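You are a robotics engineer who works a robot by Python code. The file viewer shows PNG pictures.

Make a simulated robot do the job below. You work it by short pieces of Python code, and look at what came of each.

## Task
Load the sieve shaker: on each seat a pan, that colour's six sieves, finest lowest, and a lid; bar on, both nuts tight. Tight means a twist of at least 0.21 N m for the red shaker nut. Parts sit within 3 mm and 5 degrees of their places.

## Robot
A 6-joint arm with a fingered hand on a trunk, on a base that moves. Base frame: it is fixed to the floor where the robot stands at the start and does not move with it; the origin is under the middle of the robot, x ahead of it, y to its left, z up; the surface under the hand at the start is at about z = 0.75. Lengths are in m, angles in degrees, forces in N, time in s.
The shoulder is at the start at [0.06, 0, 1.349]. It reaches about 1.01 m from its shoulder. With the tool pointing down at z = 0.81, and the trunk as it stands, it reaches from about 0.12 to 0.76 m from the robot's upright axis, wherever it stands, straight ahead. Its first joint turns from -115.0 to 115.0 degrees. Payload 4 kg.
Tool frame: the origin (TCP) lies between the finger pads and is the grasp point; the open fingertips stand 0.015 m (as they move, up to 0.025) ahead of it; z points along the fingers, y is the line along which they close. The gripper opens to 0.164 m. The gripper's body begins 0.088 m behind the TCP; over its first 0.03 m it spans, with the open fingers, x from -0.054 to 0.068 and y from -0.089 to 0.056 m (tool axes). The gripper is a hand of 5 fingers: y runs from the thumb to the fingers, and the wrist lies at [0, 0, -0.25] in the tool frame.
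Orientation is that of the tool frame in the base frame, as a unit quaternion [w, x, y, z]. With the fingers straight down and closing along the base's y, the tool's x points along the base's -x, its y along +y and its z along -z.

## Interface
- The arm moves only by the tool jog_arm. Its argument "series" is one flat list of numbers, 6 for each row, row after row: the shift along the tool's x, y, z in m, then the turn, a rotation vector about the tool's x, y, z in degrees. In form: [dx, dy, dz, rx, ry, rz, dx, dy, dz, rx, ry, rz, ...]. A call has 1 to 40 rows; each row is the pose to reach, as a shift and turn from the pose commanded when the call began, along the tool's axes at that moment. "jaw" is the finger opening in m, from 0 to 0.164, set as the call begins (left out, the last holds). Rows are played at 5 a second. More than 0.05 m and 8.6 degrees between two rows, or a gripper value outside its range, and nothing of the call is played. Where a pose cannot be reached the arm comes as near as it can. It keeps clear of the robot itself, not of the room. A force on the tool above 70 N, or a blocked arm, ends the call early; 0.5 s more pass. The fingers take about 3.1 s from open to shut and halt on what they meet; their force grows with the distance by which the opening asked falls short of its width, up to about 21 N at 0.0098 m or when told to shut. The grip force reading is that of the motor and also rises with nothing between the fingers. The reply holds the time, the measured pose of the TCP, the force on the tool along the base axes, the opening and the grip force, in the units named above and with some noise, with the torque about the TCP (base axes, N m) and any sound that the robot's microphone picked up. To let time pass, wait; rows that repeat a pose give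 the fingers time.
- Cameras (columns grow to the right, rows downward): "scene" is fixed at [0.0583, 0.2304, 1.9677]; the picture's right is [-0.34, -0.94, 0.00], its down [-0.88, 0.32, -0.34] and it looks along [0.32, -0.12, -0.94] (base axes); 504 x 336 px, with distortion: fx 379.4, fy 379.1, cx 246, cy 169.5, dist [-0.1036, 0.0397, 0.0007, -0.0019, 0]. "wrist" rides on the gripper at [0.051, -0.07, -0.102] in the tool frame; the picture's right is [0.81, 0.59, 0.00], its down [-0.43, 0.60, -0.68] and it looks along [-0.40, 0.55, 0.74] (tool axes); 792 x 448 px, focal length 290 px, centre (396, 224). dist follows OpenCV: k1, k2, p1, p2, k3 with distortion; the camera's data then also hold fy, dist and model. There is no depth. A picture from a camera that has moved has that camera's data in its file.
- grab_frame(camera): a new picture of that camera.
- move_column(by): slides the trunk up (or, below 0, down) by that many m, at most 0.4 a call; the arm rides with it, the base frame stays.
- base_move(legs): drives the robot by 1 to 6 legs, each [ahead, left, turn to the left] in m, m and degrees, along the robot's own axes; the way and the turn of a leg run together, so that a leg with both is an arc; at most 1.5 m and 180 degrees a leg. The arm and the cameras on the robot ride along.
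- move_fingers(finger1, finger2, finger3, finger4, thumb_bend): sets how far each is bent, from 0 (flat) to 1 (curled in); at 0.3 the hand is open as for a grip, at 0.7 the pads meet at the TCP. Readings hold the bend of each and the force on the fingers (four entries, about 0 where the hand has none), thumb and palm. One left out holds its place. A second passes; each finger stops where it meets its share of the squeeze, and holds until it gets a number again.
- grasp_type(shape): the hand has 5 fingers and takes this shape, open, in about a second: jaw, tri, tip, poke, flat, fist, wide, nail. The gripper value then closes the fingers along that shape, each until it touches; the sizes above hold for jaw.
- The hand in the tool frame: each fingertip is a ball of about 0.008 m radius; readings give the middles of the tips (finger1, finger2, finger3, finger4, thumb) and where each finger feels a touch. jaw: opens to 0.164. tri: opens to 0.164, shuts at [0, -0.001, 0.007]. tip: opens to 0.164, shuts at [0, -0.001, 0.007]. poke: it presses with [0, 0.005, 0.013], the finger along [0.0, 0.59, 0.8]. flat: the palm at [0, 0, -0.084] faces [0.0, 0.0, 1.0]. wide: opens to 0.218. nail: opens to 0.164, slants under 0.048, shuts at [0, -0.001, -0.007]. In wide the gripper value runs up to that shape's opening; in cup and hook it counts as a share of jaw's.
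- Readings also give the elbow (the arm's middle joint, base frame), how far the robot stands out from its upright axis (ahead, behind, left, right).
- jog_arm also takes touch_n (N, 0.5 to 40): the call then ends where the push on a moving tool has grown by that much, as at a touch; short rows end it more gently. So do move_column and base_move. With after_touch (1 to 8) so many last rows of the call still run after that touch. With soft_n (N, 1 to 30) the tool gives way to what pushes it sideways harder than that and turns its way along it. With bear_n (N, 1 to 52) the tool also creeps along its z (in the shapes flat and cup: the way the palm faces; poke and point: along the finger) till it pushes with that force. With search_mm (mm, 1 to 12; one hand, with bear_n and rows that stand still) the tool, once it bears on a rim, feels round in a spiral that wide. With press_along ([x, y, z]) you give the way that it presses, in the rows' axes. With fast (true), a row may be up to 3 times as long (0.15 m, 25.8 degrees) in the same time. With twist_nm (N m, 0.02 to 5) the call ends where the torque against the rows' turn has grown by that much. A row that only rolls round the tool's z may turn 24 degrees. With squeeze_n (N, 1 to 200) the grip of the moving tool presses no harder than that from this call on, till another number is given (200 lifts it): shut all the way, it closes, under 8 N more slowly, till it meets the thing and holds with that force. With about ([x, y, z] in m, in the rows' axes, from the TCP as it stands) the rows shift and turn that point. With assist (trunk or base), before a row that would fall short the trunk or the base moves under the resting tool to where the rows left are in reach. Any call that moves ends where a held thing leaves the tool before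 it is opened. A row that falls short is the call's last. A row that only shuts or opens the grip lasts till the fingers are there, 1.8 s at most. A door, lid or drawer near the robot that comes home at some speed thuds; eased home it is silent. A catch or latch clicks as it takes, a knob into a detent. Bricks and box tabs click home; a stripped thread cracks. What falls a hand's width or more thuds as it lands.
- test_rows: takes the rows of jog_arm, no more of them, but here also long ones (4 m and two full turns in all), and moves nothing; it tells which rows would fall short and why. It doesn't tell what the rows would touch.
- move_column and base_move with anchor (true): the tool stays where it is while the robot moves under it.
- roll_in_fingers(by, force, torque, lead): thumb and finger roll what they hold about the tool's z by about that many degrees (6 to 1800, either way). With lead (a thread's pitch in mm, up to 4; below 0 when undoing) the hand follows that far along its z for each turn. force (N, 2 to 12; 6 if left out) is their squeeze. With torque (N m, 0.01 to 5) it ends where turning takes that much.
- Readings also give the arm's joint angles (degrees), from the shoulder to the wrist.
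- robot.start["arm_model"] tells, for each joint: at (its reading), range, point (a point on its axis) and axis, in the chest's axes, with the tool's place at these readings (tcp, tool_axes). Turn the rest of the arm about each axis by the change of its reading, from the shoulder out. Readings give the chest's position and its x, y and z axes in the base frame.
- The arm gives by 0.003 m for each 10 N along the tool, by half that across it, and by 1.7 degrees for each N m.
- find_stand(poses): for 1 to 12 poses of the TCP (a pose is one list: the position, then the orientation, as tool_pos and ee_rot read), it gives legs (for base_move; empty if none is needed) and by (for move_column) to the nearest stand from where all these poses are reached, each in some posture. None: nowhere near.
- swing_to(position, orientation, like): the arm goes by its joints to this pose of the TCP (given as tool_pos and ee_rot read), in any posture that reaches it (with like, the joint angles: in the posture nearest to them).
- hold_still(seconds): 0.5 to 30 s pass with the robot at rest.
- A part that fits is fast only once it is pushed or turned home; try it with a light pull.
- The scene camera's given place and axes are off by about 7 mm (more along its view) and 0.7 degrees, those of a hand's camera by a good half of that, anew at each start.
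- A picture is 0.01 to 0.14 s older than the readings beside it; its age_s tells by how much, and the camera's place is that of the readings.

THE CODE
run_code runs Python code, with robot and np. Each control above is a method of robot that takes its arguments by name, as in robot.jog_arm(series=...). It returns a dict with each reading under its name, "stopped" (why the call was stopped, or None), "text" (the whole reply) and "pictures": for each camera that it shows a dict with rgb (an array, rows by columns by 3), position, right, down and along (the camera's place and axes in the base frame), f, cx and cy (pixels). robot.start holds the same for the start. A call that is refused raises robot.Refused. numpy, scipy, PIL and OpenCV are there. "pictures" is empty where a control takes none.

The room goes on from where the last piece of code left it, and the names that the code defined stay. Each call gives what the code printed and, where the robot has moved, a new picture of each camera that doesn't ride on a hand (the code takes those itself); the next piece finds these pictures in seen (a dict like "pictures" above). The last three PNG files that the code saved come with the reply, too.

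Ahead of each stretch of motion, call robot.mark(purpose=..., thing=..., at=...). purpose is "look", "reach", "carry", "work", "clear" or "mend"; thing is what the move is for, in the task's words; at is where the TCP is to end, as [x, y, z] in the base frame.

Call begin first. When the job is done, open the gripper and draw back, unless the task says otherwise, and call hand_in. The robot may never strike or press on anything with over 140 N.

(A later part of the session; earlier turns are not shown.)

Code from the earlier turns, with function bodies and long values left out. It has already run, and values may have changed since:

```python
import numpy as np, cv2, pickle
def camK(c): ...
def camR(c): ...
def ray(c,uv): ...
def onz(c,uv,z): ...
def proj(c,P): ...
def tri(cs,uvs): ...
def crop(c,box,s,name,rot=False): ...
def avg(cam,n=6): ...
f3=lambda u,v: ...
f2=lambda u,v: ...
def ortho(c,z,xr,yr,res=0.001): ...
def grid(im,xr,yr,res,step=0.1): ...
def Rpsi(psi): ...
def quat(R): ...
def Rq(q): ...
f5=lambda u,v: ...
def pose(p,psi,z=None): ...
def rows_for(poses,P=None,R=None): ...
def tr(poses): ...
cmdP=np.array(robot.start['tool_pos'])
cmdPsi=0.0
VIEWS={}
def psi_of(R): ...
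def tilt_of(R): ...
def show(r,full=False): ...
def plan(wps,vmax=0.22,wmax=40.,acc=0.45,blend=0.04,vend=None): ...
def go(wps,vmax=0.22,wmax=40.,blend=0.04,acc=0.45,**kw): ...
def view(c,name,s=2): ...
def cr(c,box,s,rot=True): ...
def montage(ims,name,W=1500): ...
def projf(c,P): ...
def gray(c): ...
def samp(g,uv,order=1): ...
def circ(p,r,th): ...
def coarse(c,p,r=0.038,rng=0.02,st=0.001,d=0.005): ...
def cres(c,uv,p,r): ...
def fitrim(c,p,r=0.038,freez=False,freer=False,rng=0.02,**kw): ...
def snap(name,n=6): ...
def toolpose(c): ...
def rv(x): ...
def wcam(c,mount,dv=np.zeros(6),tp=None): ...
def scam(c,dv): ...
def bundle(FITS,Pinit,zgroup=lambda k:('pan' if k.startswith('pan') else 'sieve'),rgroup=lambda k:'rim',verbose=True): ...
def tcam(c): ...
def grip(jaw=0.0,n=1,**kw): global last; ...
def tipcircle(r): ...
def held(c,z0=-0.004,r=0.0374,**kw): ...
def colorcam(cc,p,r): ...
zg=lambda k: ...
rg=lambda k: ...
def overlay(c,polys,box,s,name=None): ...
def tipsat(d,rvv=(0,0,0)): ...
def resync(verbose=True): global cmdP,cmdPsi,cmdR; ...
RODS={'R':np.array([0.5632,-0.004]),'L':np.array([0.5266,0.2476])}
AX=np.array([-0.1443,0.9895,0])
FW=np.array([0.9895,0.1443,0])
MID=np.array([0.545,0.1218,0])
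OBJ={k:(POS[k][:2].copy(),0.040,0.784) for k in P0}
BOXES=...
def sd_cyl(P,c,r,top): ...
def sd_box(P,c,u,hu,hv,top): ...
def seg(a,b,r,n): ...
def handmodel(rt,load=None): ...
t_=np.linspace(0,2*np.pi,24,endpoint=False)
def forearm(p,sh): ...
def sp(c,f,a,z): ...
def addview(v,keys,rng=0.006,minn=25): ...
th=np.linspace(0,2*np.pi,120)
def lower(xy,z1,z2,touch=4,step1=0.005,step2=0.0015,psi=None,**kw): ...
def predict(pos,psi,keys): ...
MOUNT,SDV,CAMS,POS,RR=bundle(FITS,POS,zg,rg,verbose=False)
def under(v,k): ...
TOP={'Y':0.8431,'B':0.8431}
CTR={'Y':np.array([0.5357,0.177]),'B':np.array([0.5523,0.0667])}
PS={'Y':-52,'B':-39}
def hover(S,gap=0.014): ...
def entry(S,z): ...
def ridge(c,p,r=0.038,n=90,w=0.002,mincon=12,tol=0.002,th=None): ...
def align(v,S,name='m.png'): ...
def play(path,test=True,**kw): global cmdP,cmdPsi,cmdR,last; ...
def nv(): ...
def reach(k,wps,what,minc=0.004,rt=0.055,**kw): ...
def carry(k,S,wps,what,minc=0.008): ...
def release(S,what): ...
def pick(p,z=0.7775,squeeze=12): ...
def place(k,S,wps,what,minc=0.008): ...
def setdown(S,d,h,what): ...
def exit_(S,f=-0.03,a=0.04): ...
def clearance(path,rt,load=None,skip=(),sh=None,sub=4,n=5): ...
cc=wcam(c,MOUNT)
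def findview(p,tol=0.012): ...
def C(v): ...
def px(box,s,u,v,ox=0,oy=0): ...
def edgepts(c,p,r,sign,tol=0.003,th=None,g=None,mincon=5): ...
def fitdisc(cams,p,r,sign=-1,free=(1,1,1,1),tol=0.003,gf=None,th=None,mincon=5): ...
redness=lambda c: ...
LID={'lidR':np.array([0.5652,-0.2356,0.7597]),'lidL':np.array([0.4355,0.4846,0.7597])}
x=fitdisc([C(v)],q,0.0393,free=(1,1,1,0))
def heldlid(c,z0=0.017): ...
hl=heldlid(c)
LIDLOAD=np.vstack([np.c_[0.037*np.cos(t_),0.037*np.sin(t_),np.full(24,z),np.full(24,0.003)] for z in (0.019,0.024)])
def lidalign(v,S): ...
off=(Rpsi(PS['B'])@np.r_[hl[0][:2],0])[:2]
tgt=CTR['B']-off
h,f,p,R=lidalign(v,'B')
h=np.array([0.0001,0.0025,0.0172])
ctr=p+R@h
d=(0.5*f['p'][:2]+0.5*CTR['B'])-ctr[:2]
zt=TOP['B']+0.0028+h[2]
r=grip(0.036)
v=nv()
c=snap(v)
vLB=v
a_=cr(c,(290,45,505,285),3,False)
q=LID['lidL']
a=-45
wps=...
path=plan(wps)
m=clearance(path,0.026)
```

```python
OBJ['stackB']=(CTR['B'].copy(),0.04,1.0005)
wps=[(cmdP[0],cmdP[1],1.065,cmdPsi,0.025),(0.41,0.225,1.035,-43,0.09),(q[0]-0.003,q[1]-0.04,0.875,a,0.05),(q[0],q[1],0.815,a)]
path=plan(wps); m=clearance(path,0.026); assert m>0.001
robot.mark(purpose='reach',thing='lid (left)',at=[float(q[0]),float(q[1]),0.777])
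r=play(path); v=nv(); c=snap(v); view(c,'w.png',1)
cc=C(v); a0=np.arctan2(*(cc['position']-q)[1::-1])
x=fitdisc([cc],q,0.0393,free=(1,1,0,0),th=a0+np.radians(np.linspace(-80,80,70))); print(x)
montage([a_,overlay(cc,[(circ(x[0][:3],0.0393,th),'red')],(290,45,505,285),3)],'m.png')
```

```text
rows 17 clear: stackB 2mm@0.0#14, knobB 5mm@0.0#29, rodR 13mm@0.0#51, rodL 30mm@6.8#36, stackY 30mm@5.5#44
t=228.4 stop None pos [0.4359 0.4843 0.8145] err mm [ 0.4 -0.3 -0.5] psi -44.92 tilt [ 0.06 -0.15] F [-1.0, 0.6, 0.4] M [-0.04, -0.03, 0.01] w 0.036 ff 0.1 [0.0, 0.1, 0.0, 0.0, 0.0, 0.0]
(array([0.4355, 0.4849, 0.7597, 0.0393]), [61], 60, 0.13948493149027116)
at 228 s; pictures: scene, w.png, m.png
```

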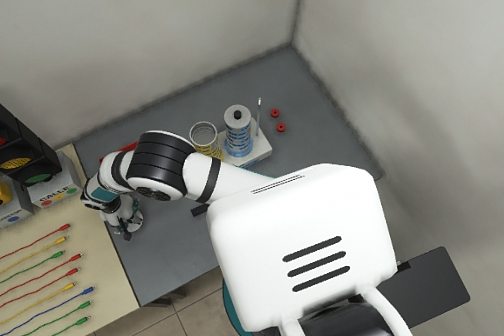

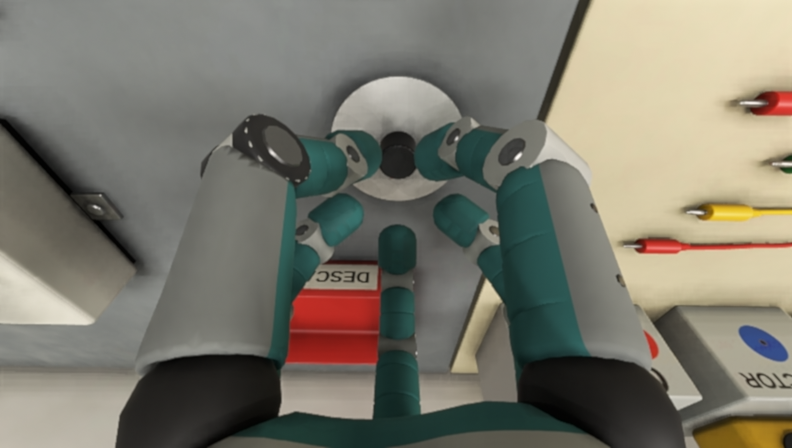

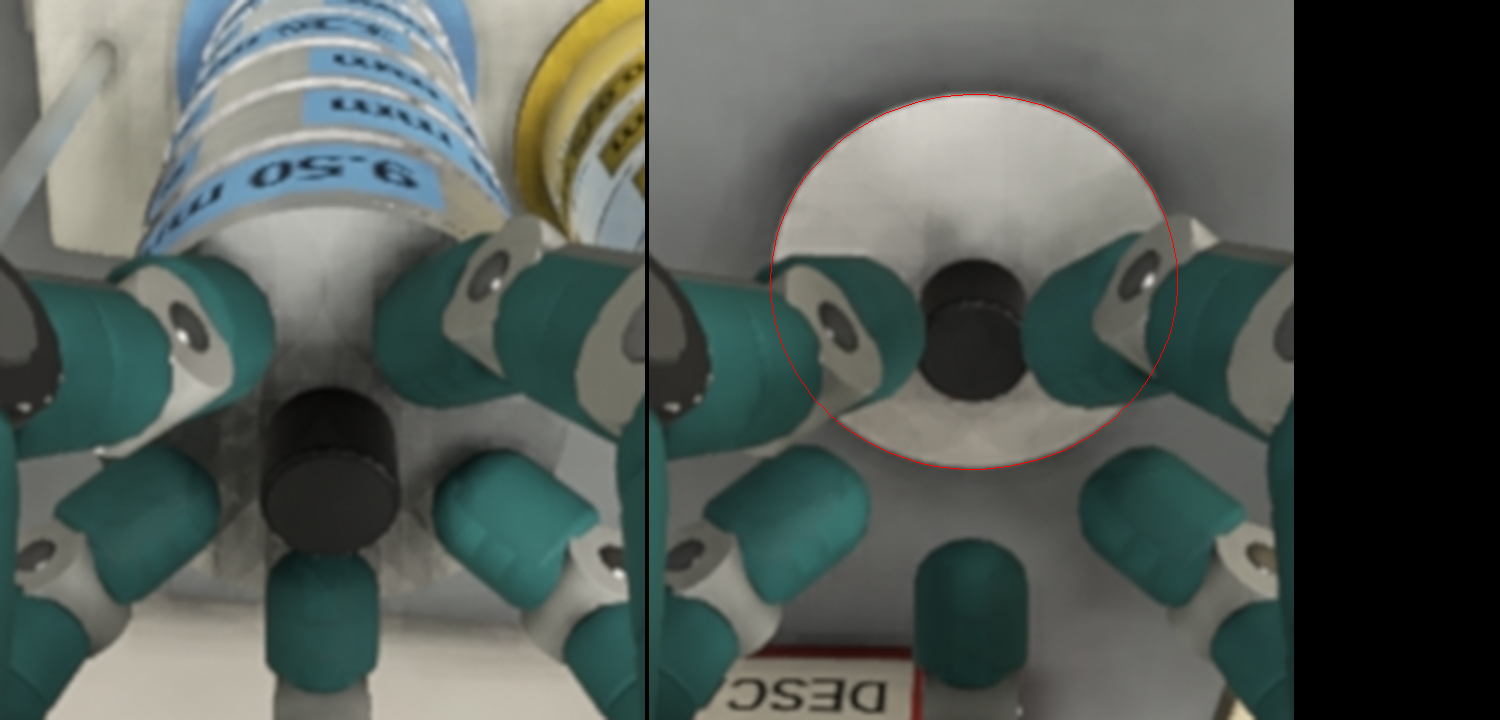

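```python
resync(False); q=x[0][:3]
path=plan([(q[0],q[1],0.795,a,0.01),(q[0],q[1],0.7768,a)],vmax=0.04)
r=play(path,touch_n=3); resync(); assert not r['stopped'] or cmdP[2]<0.779
r=grip(0.0,squeeze_n=9); resync(); print(r['fingertips'],tipcircle(r)[0])
v=nv(); c=snap(v); vg=v; hl=heldlid(c); print(hl); assert hl[3]<0.25 and abs(hl[0][2]-0.017)<0.003
off=(Rpsi(PS['Y'])@np.r_[hl[0][:2],0])[:2]; tgt=CTR['Y']-off
wps=[(cmdP[0]+0.02,cmdP[1]-0.05,1.10,-48,0.10),(tgt[0],tgt[1],1.115,PS['Y'],0.05),(tgt[0],tgt[1],TOP['Y']+0.042,PS['Y'])]
path=plan(wps); m=clearance(path,0.016,LIDLOAD,skip=('lidL',)); assert m>0.008
robot.mark(purpose='carry',thing='lid onto the yellow stack',at=[float(tgt[0]),float(tgt[1]),1.019])
r=play(path); OBJ.pop('lidL'); resync()
v=nv(); c=snap(v); view(c,'w.png',2); h,f,p,R=lidalign(v,'Y')
montage([cr(VIEWS[vg],(320,90,480,250),4.5,False),cr(c,(320,90,480,250),4.5,False)],'p.png')
```

```text
t=230.3 stop None pos [0.4344 0.4849 0.7766] err mm [-1.1  0.  -0.2] psi -44.92 tilt [ 0.06 -0.15] F [0.3, 0.0, 0.6] M [0.03, 0.0, 0.03] w 0.036 ff 0.0 [0.0, 0.0, 0.0, 0.1, 0.0, 0.0]
resync d mm [-0.04 -0.   -0.1 ] dpsi -0.03 tilt [-0.02 -0.02] rms 0.26
t=231.6 stop None pos [0.4342 0.4849 0.7767] err mm [-1.2  0.   0. ] psi -44.92 tilt [ 0.06 -0.15] F [0.3, -0.7, -0.3] M [0.0, 0.0, -0.04] w 0.017 ff 6.7 [4.0, 4.7, 5.3, 5.6, 5.2, 0.0]
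resync d mm [ 0.01 -0.04  0.1 ] dpsi 0.01 tilt [-0.    0.01] rms 0.27
[[0.0162, -0.0043, 0.0058], [0.0099, 0.0134, 0.0056], [-0.009, 0.014, 0.007], [-0.0147, -0.0048, 0.0065], [-0.0002, -0.0164, 0.0058]] [0.0005 0.0002 0.0164]
(array([0.0007, 0.0014, 0.0171, 0.0393]), [84], 84, 0.16092347403783294)
rows 18 clear: stackY 14mm@18.0#112, rodL 24mm@14.8#114, stackB 34mm@18.0#126, tray 53mm@0.0#36, knobB 60mm@17.8#126
t=235.9 stop None pos [0.5357 0.176  1.042 ] err mm [ 0.5 -0.3  0.9] psi -51.85 tilt [-0.31 -0.11] F [-0.3, -0.5, 0.1] M [-0.01, -0.01, 0.01] w 0.0151 ff 6.5 [5.0, 6.6, 7.4, 7.5, 6.2, 0.0]
resync d mm [0.07 0.07 0.06] dpsi -0.00 tilt [ 0.   -0.02] rms 0.26
held (array([ 0.0014, -0.0001,  0.0123,  0.0393]), [51], 39, 0.2936263263429296) centre [0.5347 0.1772 1.0293]
arc (array([0.5365, 0.1782, 0.9991]), np.int64(56), np.float64(0.29692004162931684), array([0.6, 0.5, 0. ]))
at 236 s; pictures: scene, w.png, m.png, p.png
```

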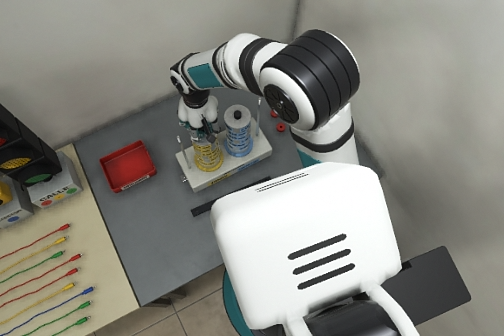

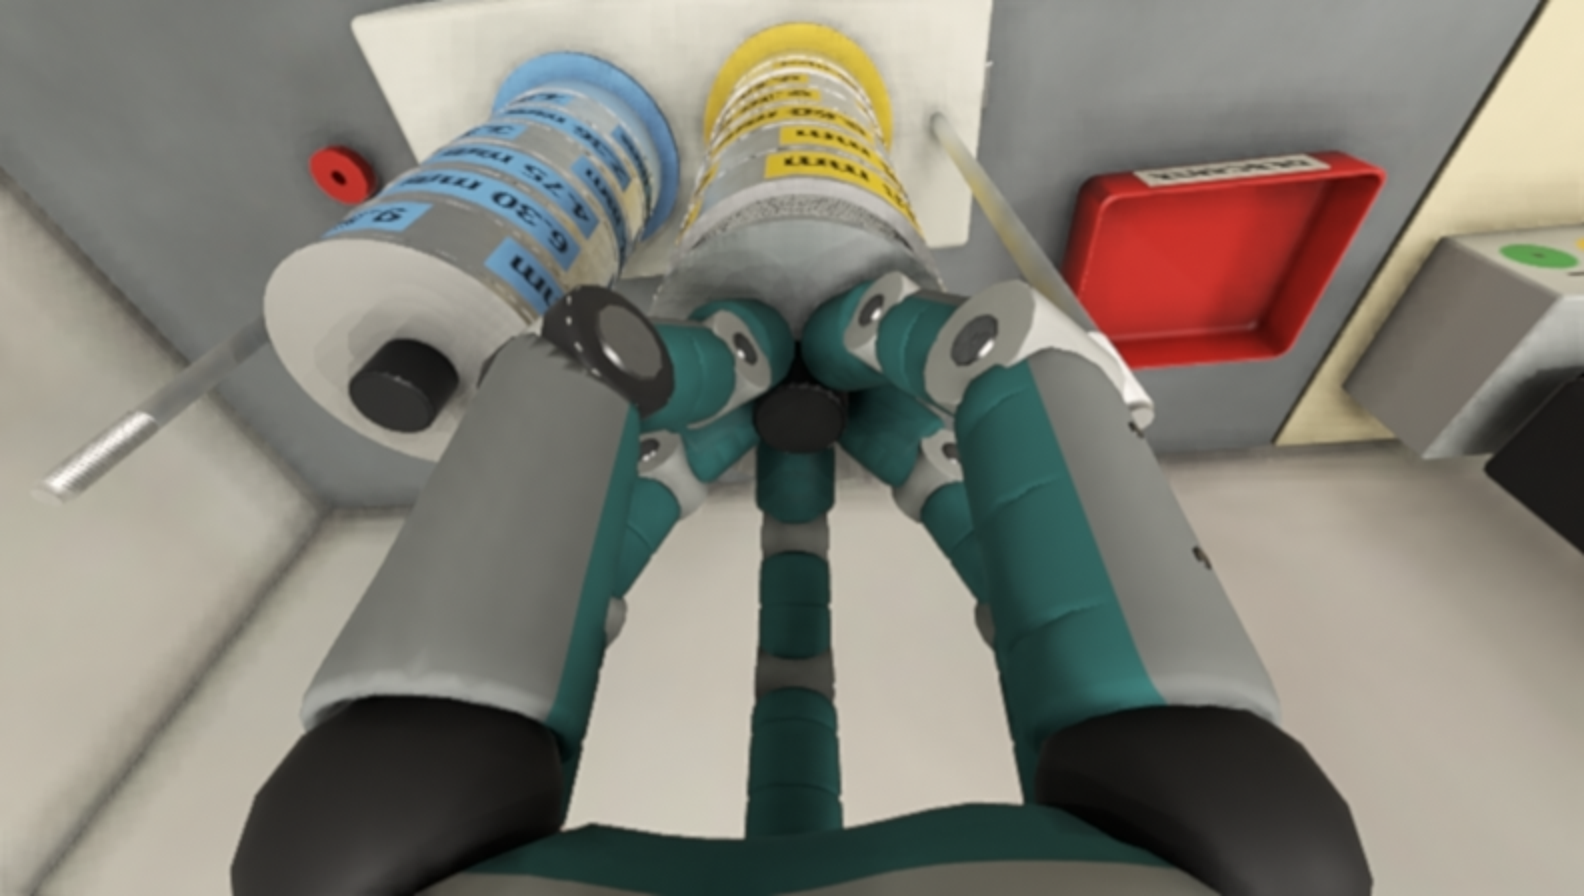

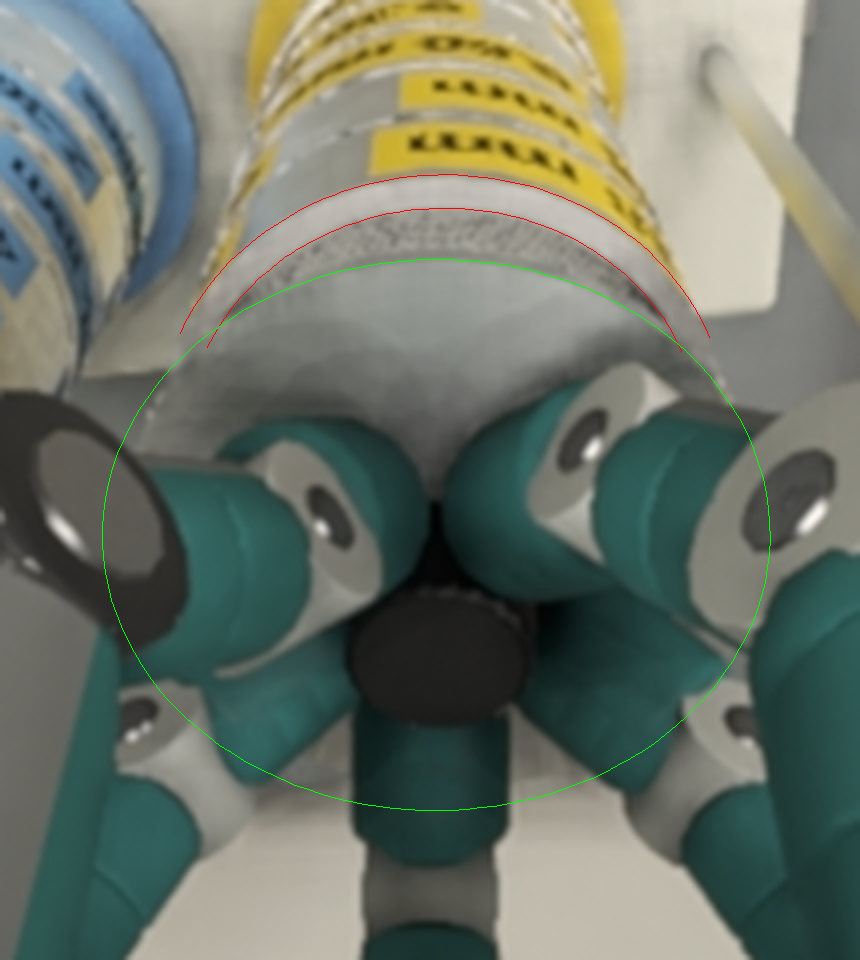

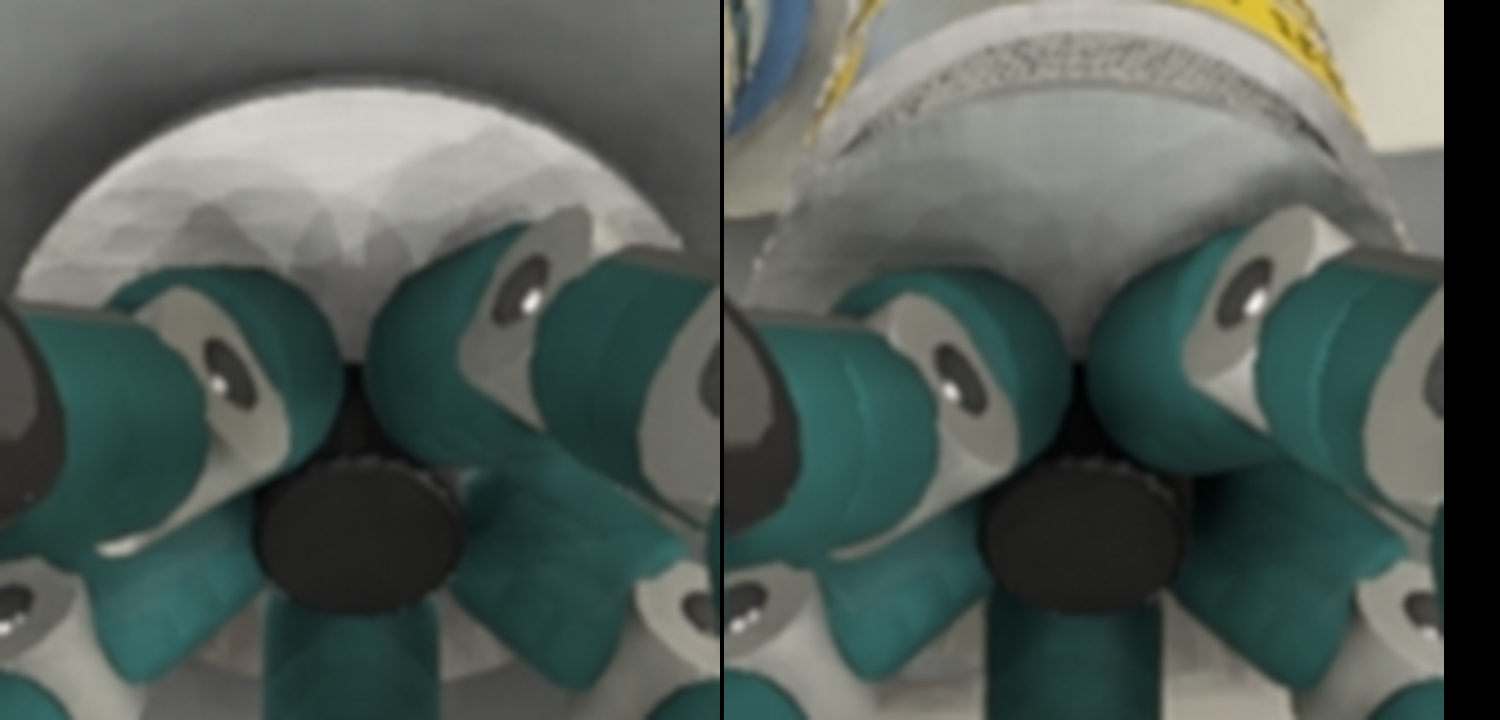

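```python
vLY0=v
h=np.array([0.0007,0.0014,0.0171]); ctr=p+R@h; d=(0.5*f['p'][:2]+0.5*CTR['Y'])-ctr[:2]; print(ctr,d)
zt=TOP['Y']+0.0022+h[2]
r=lower(cmdP[:2]+0.6*d,zt+0.009,zt-0.0045,touch=5)
print('expected %.4f got %.4f %.4f'%(zt,cmdP[2],r['tool_pos'][2]),r['stopped'])
assert r['stopped'] and (cmdP[2]+r['tool_pos'][2])/2<zt+0.0015
robot.mark(purpose='clear',thing='lid on the yellow stack',at=[float(cmdP[0]),float(cmdP[1]),1.06])
r=grip(0.036); resync()
v=nv(); c=snap(v); vLY=v; view(c,'w.png',2); print(vLB,vLY0,vLY)
```

```text
[0.5364 0.1775 1.0245] [-0.0002  0.0005]
t=238.9 stop stopped in row 12: the force on the tool changed by as much as was asked; the commanded pose now lies on the row's line, as far along as the tool got pos [0.5353 0.1761 1.018 ] err mm [ 0.1 -0.6  4.1] psi -51.85 tilt [-0.2  -0.16] F [0.6, 0.1, 1.0] M [-0.06, -0.03, 0.01] w 0.016 ff 8.2 [7.1, 7.9, 10.5, 9.6, 7.9, 0.0]
resync d mm [0.07 0.14 3.66] dpsi 0.03 tilt [-0.01  0.02] rms 0.28
expected 1.0184 got 1.0176 1.0180 stopped in row 12: the force on the tool changed by as much as was asked; the commanded pose now lies on the row's line, as far along as the tool got
t=240.4 stop None pos [0.5352 0.1761 1.0177] err mm [-0.  -0.7  0.1] psi -51.85 tilt [-0.31 -0.11] F [-0.3, -0.2, 0.8] M [-0.01, 0.0, 0.0] w 0.0362 ff 0.1 [0.0, 0.1, 0.0, 0.0, 0.0, 0.0]
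resync d mm [-0.   -0.   -0.05] dpsi -0.01 tilt [-0.02  0.  ] rms 0.26
W56 W59 W60
at 240 s; pictures: scene, w.png
```

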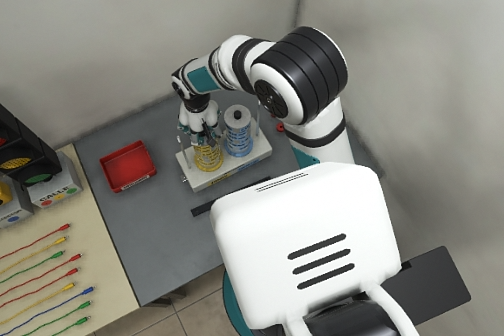

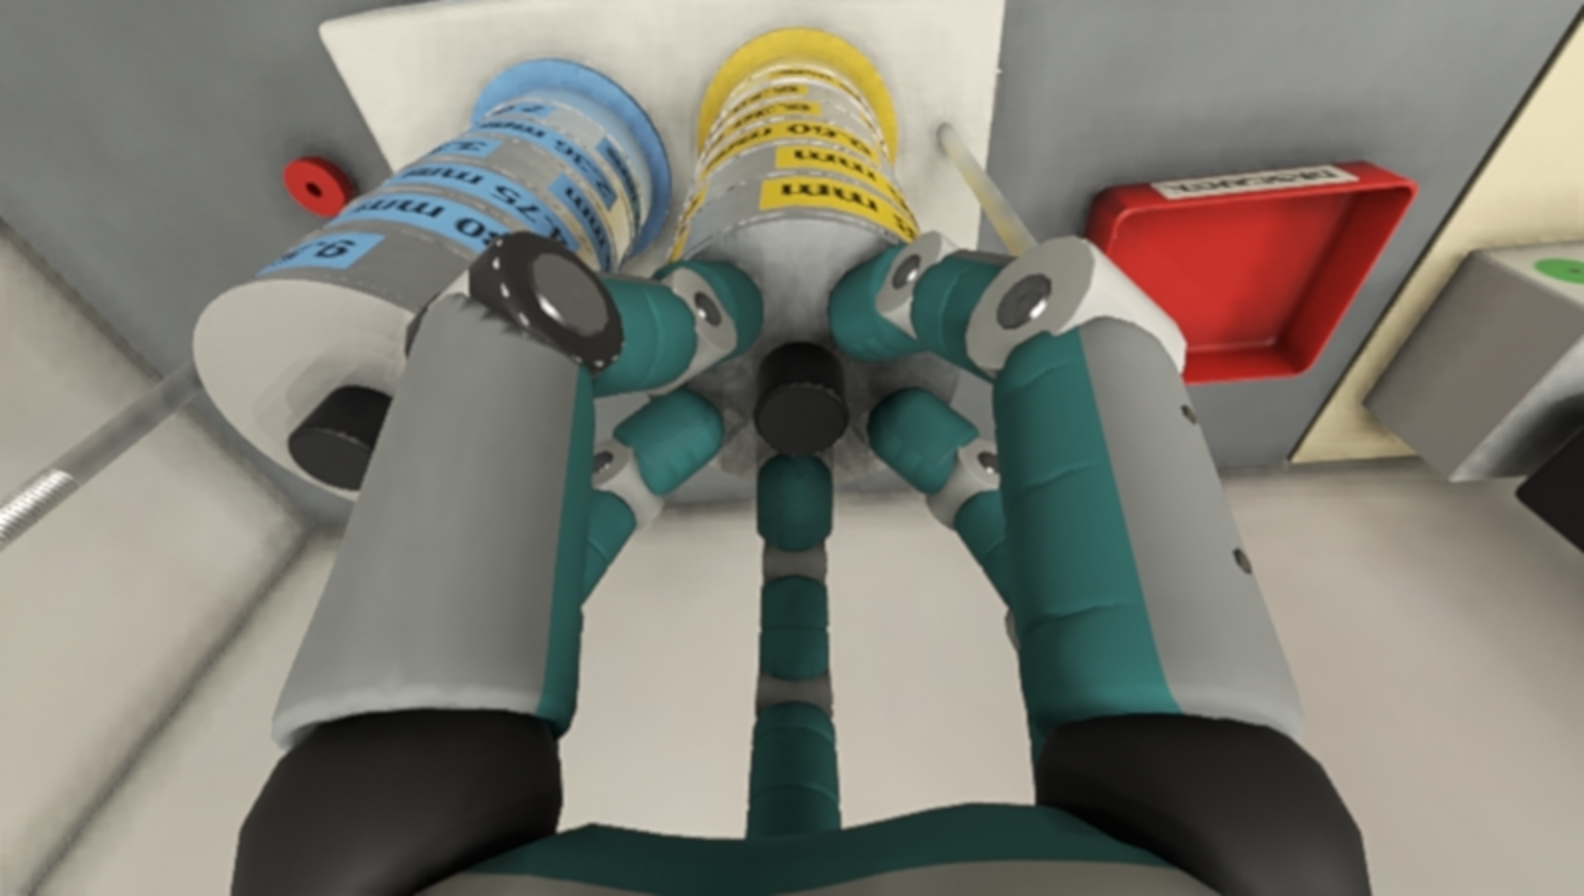

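```python
for v in ['W52','W53','W54','W55','W56','W59','W60']: print(v,VIEWS[v]['cmd'])
bx={'a':(210,145,280,220),'b':(705,200,790,270),'c':(5,190,95,262),'d':(530,155,590,220)}
ims=[cr(VIEWS['W54'],bx['a'],8,False),cr(VIEWS['W54'],bx['b'],8,False),cr(VIEWS['W59'],bx['c'],8,False),cr(VIEWS['W59'],bx['d'],8,False)]
montage(ims,'m.png')
```

```text
W52 (array([ 0.5653, -0.2353,  0.7766]), np.float64(-38.976862639920746))
W53 (array([ 0.5654, -0.2353,  0.7765]), np.float64(-38.96464434612576))
W54 (array([0.5518, 0.0655, 1.0415]), np.float64(-39.02537735366089))
W55 (array([0.5519, 0.0654, 1.0177]), np.float64(-39.041533274497496))
W56 (array([0.552 , 0.0654, 1.0176]), np.float64(-39.016730675923185))
W59 (array([0.5353, 0.1764, 1.0412]), np.float64(-52.00049972255616))
W60 (array([0.5352, 0.1768, 1.0175]), np.float64(-51.98025629584845))
at 240 s; pictures: m.png
```

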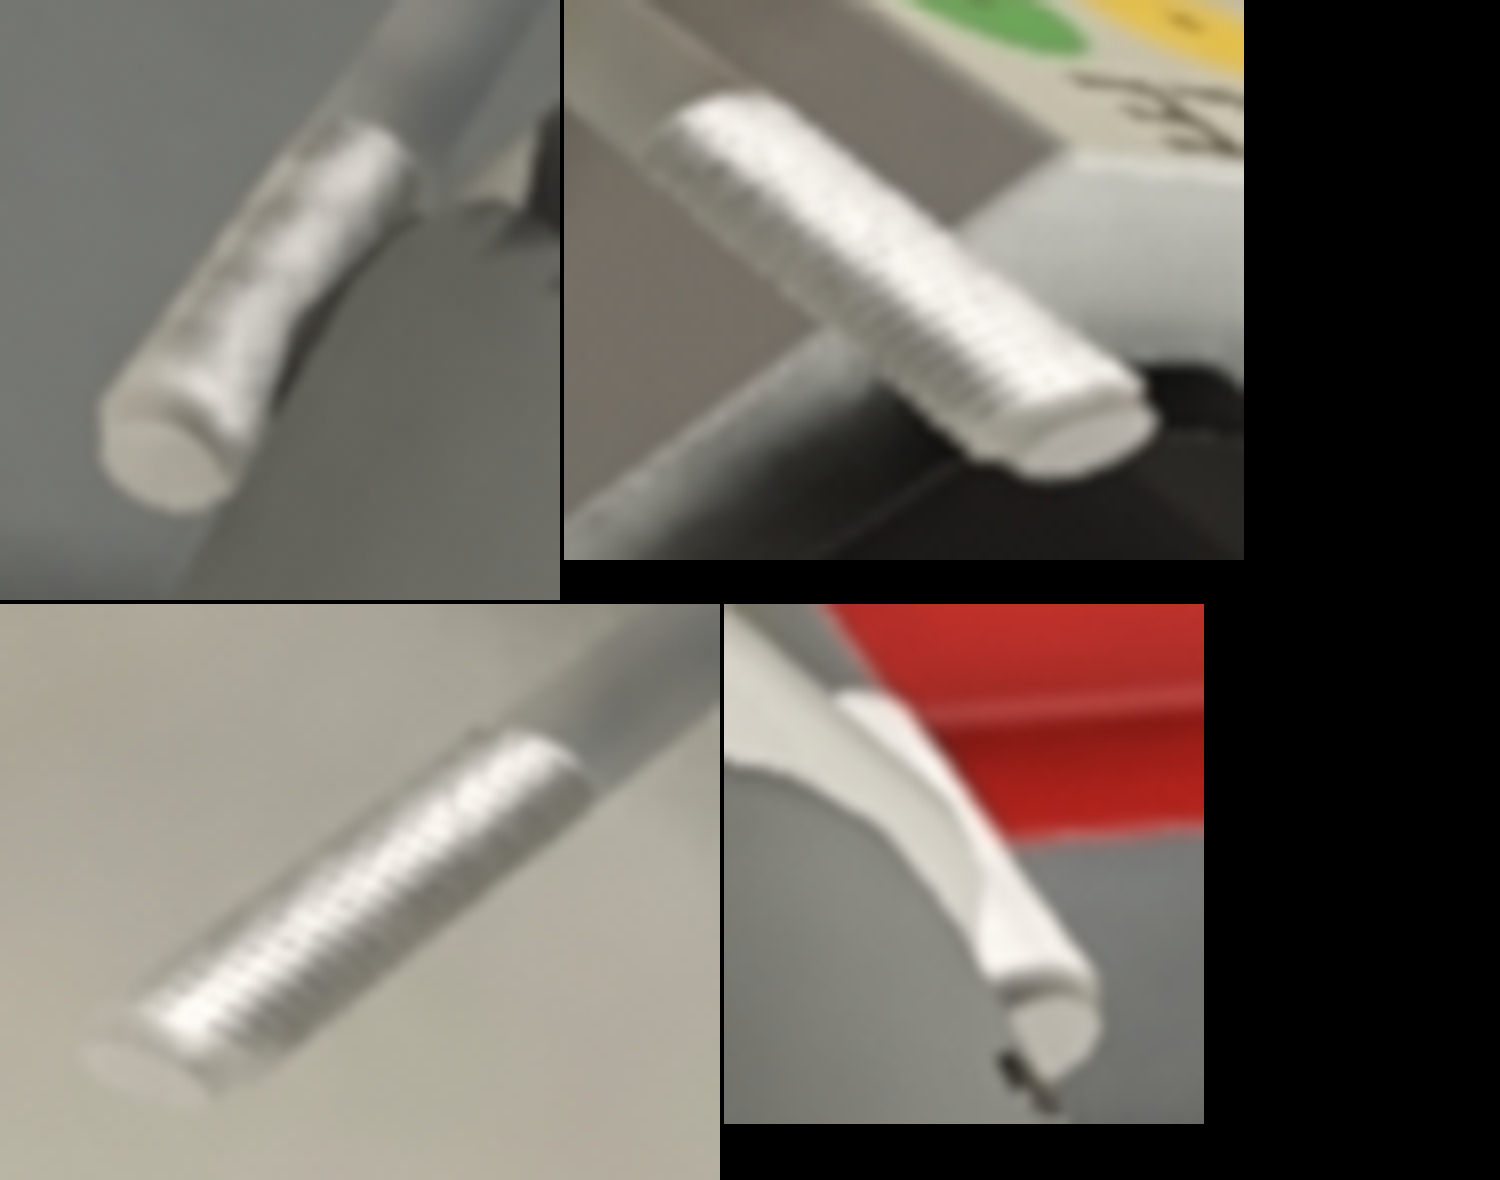

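```python
uR54=px(bx['a'],8,165,465); uL54=px(bx['b'],8,1085,443,564,0); uR59=px(bx['c'],8,146,1074,0,604); uL59=px(bx['d'],8,1050,1037,724,604)
RT,res=tri([C('W54'),C('W59')],[uR54,uR59]); print('R',RT,res)
LT,res=tri([C('W54'),C('W59')],[uL54,uL59]); print('L',LT,res)
print('spacing',np.linalg.norm(LT-RT),'az',np.degrees(np.arctan2(*(LT-RT)[1::-1])),'mid',(LT+RT)/2)
def width_at(c,u1,u2,axis):
    out=[]
    for u in (u1,u2):
        v=ray(c,u)[0]; n=np.array([-v[1],v[0]])/np.hypot(v[0],v[1]); out.append(n@(axis[:2]-c['position'][:2]))
    return np.array(out)
print('thread L',width_at(C('W54'),px(bx['b'],8,1060,322,564,0),px(bx['b'],8,930,420,564,0),LT))
print('thread R',width_at(C('W54'),px(bx['a'],8,130,352),px(bx['a'],8,262,425),RT))
print('shaft L',width_at(C('W54'),px(bx['b'],8,690,45,564,0),px(bx['b'],8,600,128,564,0),LT))
def zat(c,u,axis,r=0.004):
    v=ray(c,u)[0]; t=(np.linalg.norm(axis[:2]-c['position'][:2])-r)/np.hypot(v[0],v[1]); return c['position'][2]+t*v[2]
print('thread start z',zat(C('W54'),px(bx['b'],8,690,108,564,0),LT),zat(C('W59'),px(bx['c'],8,555,745,0,604),RT),'thread top',zat(C('W54'),px(bx['b'],8,1045,402,564,0),LT))
hR=tri([C('W12'),C('W1'),C('W42'),C('W0')],[f2(846,466),f2(782,488),px((700,175),6,880,1308,544,1093),f2(980,257)]); print('hole R',hR)
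hL=tri([C('W12'),C('W48'),C('W32'),C('W0')],[f2(1489,452),(297,269),(493,272),f2(1087,421)]); print('hole L',hL)
print(np.linalg.norm(hR[0]-hL[0]),np.degrees(np.arctan2(*(hL[0]-hR[0])[1::-1])),(hR[0]+hL[0])/2)
```

```text
R [ 0.5627 -0.0035  1.0478] [array([-0.1,  0.9]), array([-0.1, -0.8])]
L [0.5261 0.2487 1.048 ] [array([-0.1,  0.9]), array([-0.1, -1. ])]
spacing 0.2547729022011862 az 98.27554837908515 mid [0.5444 0.1226 1.0479]
thread L [-0.0043  0.0038]
thread R [ 0.0045 -0.0027]
shaft L [-0.0038  0.0032]
thread start z 1.0192643256330671 1.0197146570108178 thread top 1.0463864040261963
hole R (array([0.4114, 0.0185, 0.7613]), [array([-0.4, -1.1]), array([-0. ,  0.2]), array([0.3, 1. ]), array([-0.1,  0. ])])
hole L (array([0.3916, 0.272 , 0.7623]), [array([ 0.1, -1.2]), array([0.2, 1. ]), array([-0. ,  0.4]), array([-0.1, -0.2])])
0.25425312113313253 94.46383542765177 [0.4015 0.1453 0.7618]
at 240 s; pictures: none, as the robot has not moved
```

```python
RODS['R']=RT[:2].copy(); RODS['L']=LT[:2].copy(); RODTOP=1.049
OBJ['stackY']=(CTR['Y'].copy(),0.04,1.0005); OBJ['knobY']=(CTR['Y'].copy(),0.0105,1.019)
BARC=np.array([0.4015,0.1453]); BAZ=94.4; a=BAZ-180
ty=Rpsi(a)[:2,1]; g=BARC-0.0105*ty
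BOXES['bar']=(BARC,ty.copy(),0.012,0.145,0.76)
wps=[(cmdP[0],cmdP[1],1.065,cmdPsi,0.025),(g[0]+0.01,g[1],1.04,-66,0.08),(g[0],g[1],0.815,a)]
path=plan(wps); m=clearance(path,0.026); assert m>0.001
clearance(np.array([[g[0],g[1],0.815,a],[g[0],g[1],0.765,a]]),0.055)
print(tr([(p,Rpsi(b)) for p,b in plan(wps+[(g[0],g[1],0.76,a)])])['text'].split('\n')[0][:300])
robot.mark(purpose='reach',thing='bar',at=[float(g[0]),float(g[1]),0.765])
r=play(path); resync(); v=nv(); c=snap(v); vb0=v; view(c,'w.png',2)
```

```text
rows 12 clear: stackY 2mm@0.0#14, knobY 6mm@0.0#29, rodL 15mm@0.0#21, stackB 36mm@0.0#56, bar 39mm@12.0#29
rows 1 clear: shaker 7mm@1.0#21, bar 7mm@1.0#59, stackY 39mm@0.0#21, stackB 56mm@0.0#36, knobY 68mm@0.0#21
every row is in reach
t=243.3 stop None pos [0.3908 0.1445 0.814 ] err mm [-0.2  0.  -1. ] psi -85.87 tilt [-0.16 -0.17] F [0.3, 0.6, 0.0] M [0.0, -0.03, 0.02] w 0.0359 ff 0.0 [0.0, 0.0, 0.0, 0.1, 0.0, 0.1]
resync d mm [ 0.05 -0.06 -0.03] dpsi -0.01 tilt [0.02 0.01] rms 0.26
at 243 s; pictures: scene, w.png
```

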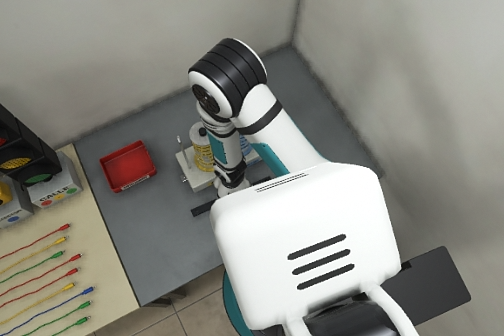

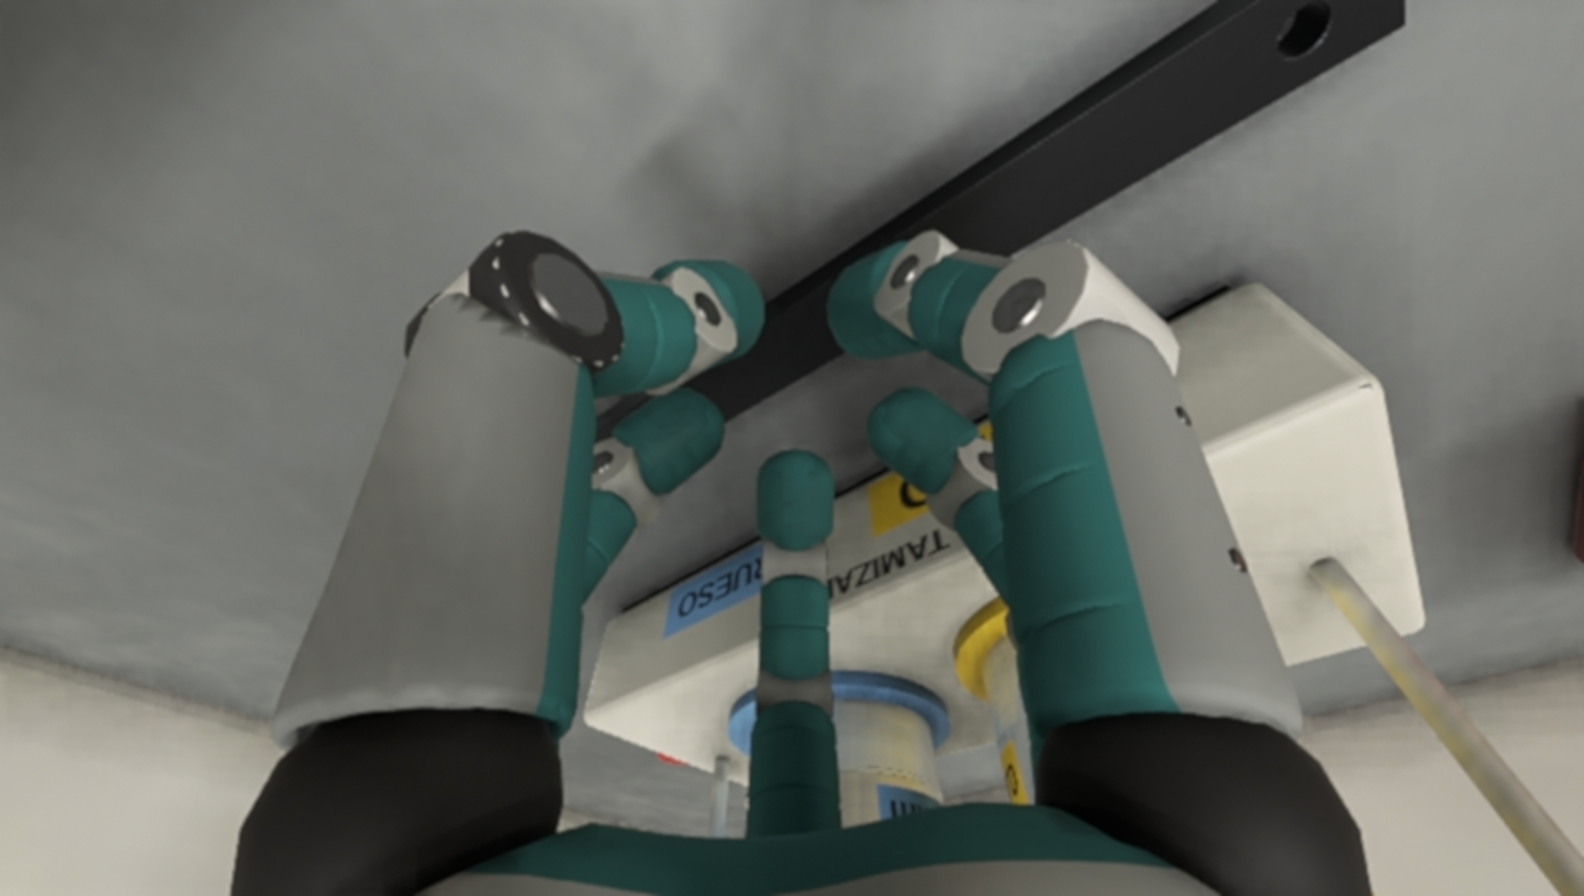

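```python
def barpoly(ctr,az,ztop,hw=0.012,hl=0.142,t=0.010):
    u=np.array([np.cos(np.radians(az)),np.sin(np.radians(az)),0]); w=np.array([u[1],-u[0],0]); c=np.r_[ctr[:2],ztop]
    top=[c+u*i*hl+w*j*hw for i,j in ((1,1),(1,-1),(-1,-1),(-1,1),(1,1))]
    return [(top,'red'),([p-[0,0,t] for p in top],'blue')]+[(circ(c+u*s*0.1273,0.005,th),'lime') for s in (1,-1)]
cc=C(vb0)
front=[np.r_[MID[:2],0.808]-0.069*FW+s*0.149*AX for s in (-1,1)]
overlay(cc,barpoly(BARC,BAZ,0.7605)+[(front,'cyan')],(280,0,730,380),3.2,'m.png')
```

```text
at 243 s; pictures: m.png
```

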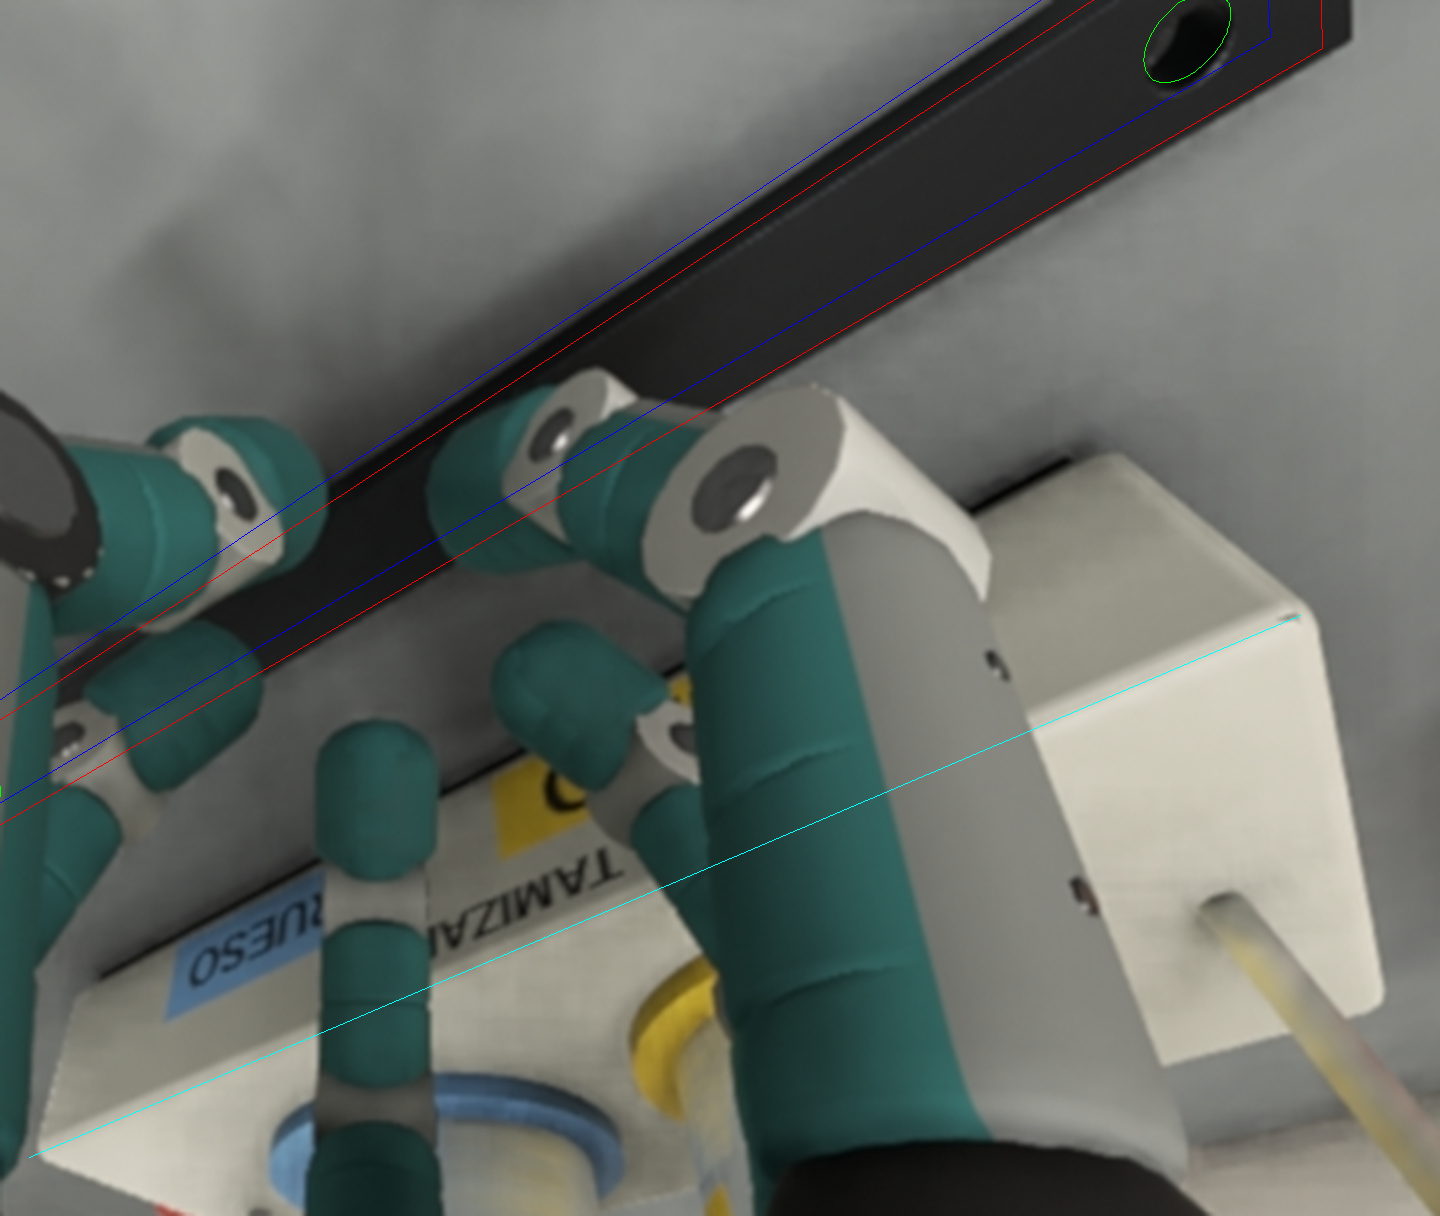

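```python
path=[(np.r_[g,z],a) for z in np.r_[np.linspace(0.81,0.772,9),np.arange(0.7705,0.7609,-0.0012)]]
r=play(path,jaw=0.09,touch_n=2.5); resync(); print(r['text'])
v=nv(); c=snap(v); vb1=v; view(c,'w.png',2)
```

```text
t=247.1 stop stopped in row 17: the force on the tool changed by as much as was asked; the commanded pose now lies on the row's line, as far along as the tool got pos [0.3912 0.1449 0.7666] err mm [0.2 0.4 4.5] psi -85.70 tilt [ 0.08 -0.08] F [0.6, -0.9, 0.5] M [0.02, 0.0, 0.01] w 0.0898 ff 0.0 [0.0, 0.4, 0.0, 0.0, 0.0, 0.0]
resync d mm [-0.13  0.1   3.95] dpsi 0.01 tilt [-0.03 -0.  ] rms 0.26
clock: 247.1
tool_pos: [0.3912, 0.1449, 0.7666]
ee_rot: [0.001, 0.68, 0.733, 0.0]
contact_force: [0.6, -0.9, 0.5]
moment: [0.02, 0.0, 0.01]
width: 0.0898
finger_force: 0.0
shape: jaw
bend: [0.48, 0.48, 0.48, 0.48, 0.48]
finger forces: [0.0, 0.4, 0.0, 0.0, 0.0, 0.0]
fingertips: [[0.05, -0.0164, 0.0049], [0.0315, 0.0431, 0.0069], [-0.0307, 0.0422, 0.0064], [-0.0499, -0.0165, 0.0065], [-0.0002, -0.0534, 0.0056]]
touch: [-, [0.0319, 0.0441, 0.0166], -, -, -]
joint angles: [-28.7, 56.3, 0.0, 131.5, 0.1, -7.8, 24.4]
elbow: [0.4035, 0.151, 1.422]
joints allow a turn about the tool's z of: [150.0, -200.0]
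trunk travel left (down, up): [-0.788, 0.202]
robot x, y, heading: [0.0708, 0.0031, 0.0]
stands out: [0.421, 0.329, 0.308, 0.308]
chest position: [0.0689, 0.0028, 1.2598]
chest axes: [[1.0, 0.0001, -0.0012], [-0.0001, 1.0, -0.0017], [0.0012, 0.0017, 1.0]]
stopped in row 17: the force on the tool changed by as much as was asked; the commanded pose now lies on the row's line, as far along as the tool got
at 247 s; pictures: scene, w.png
```

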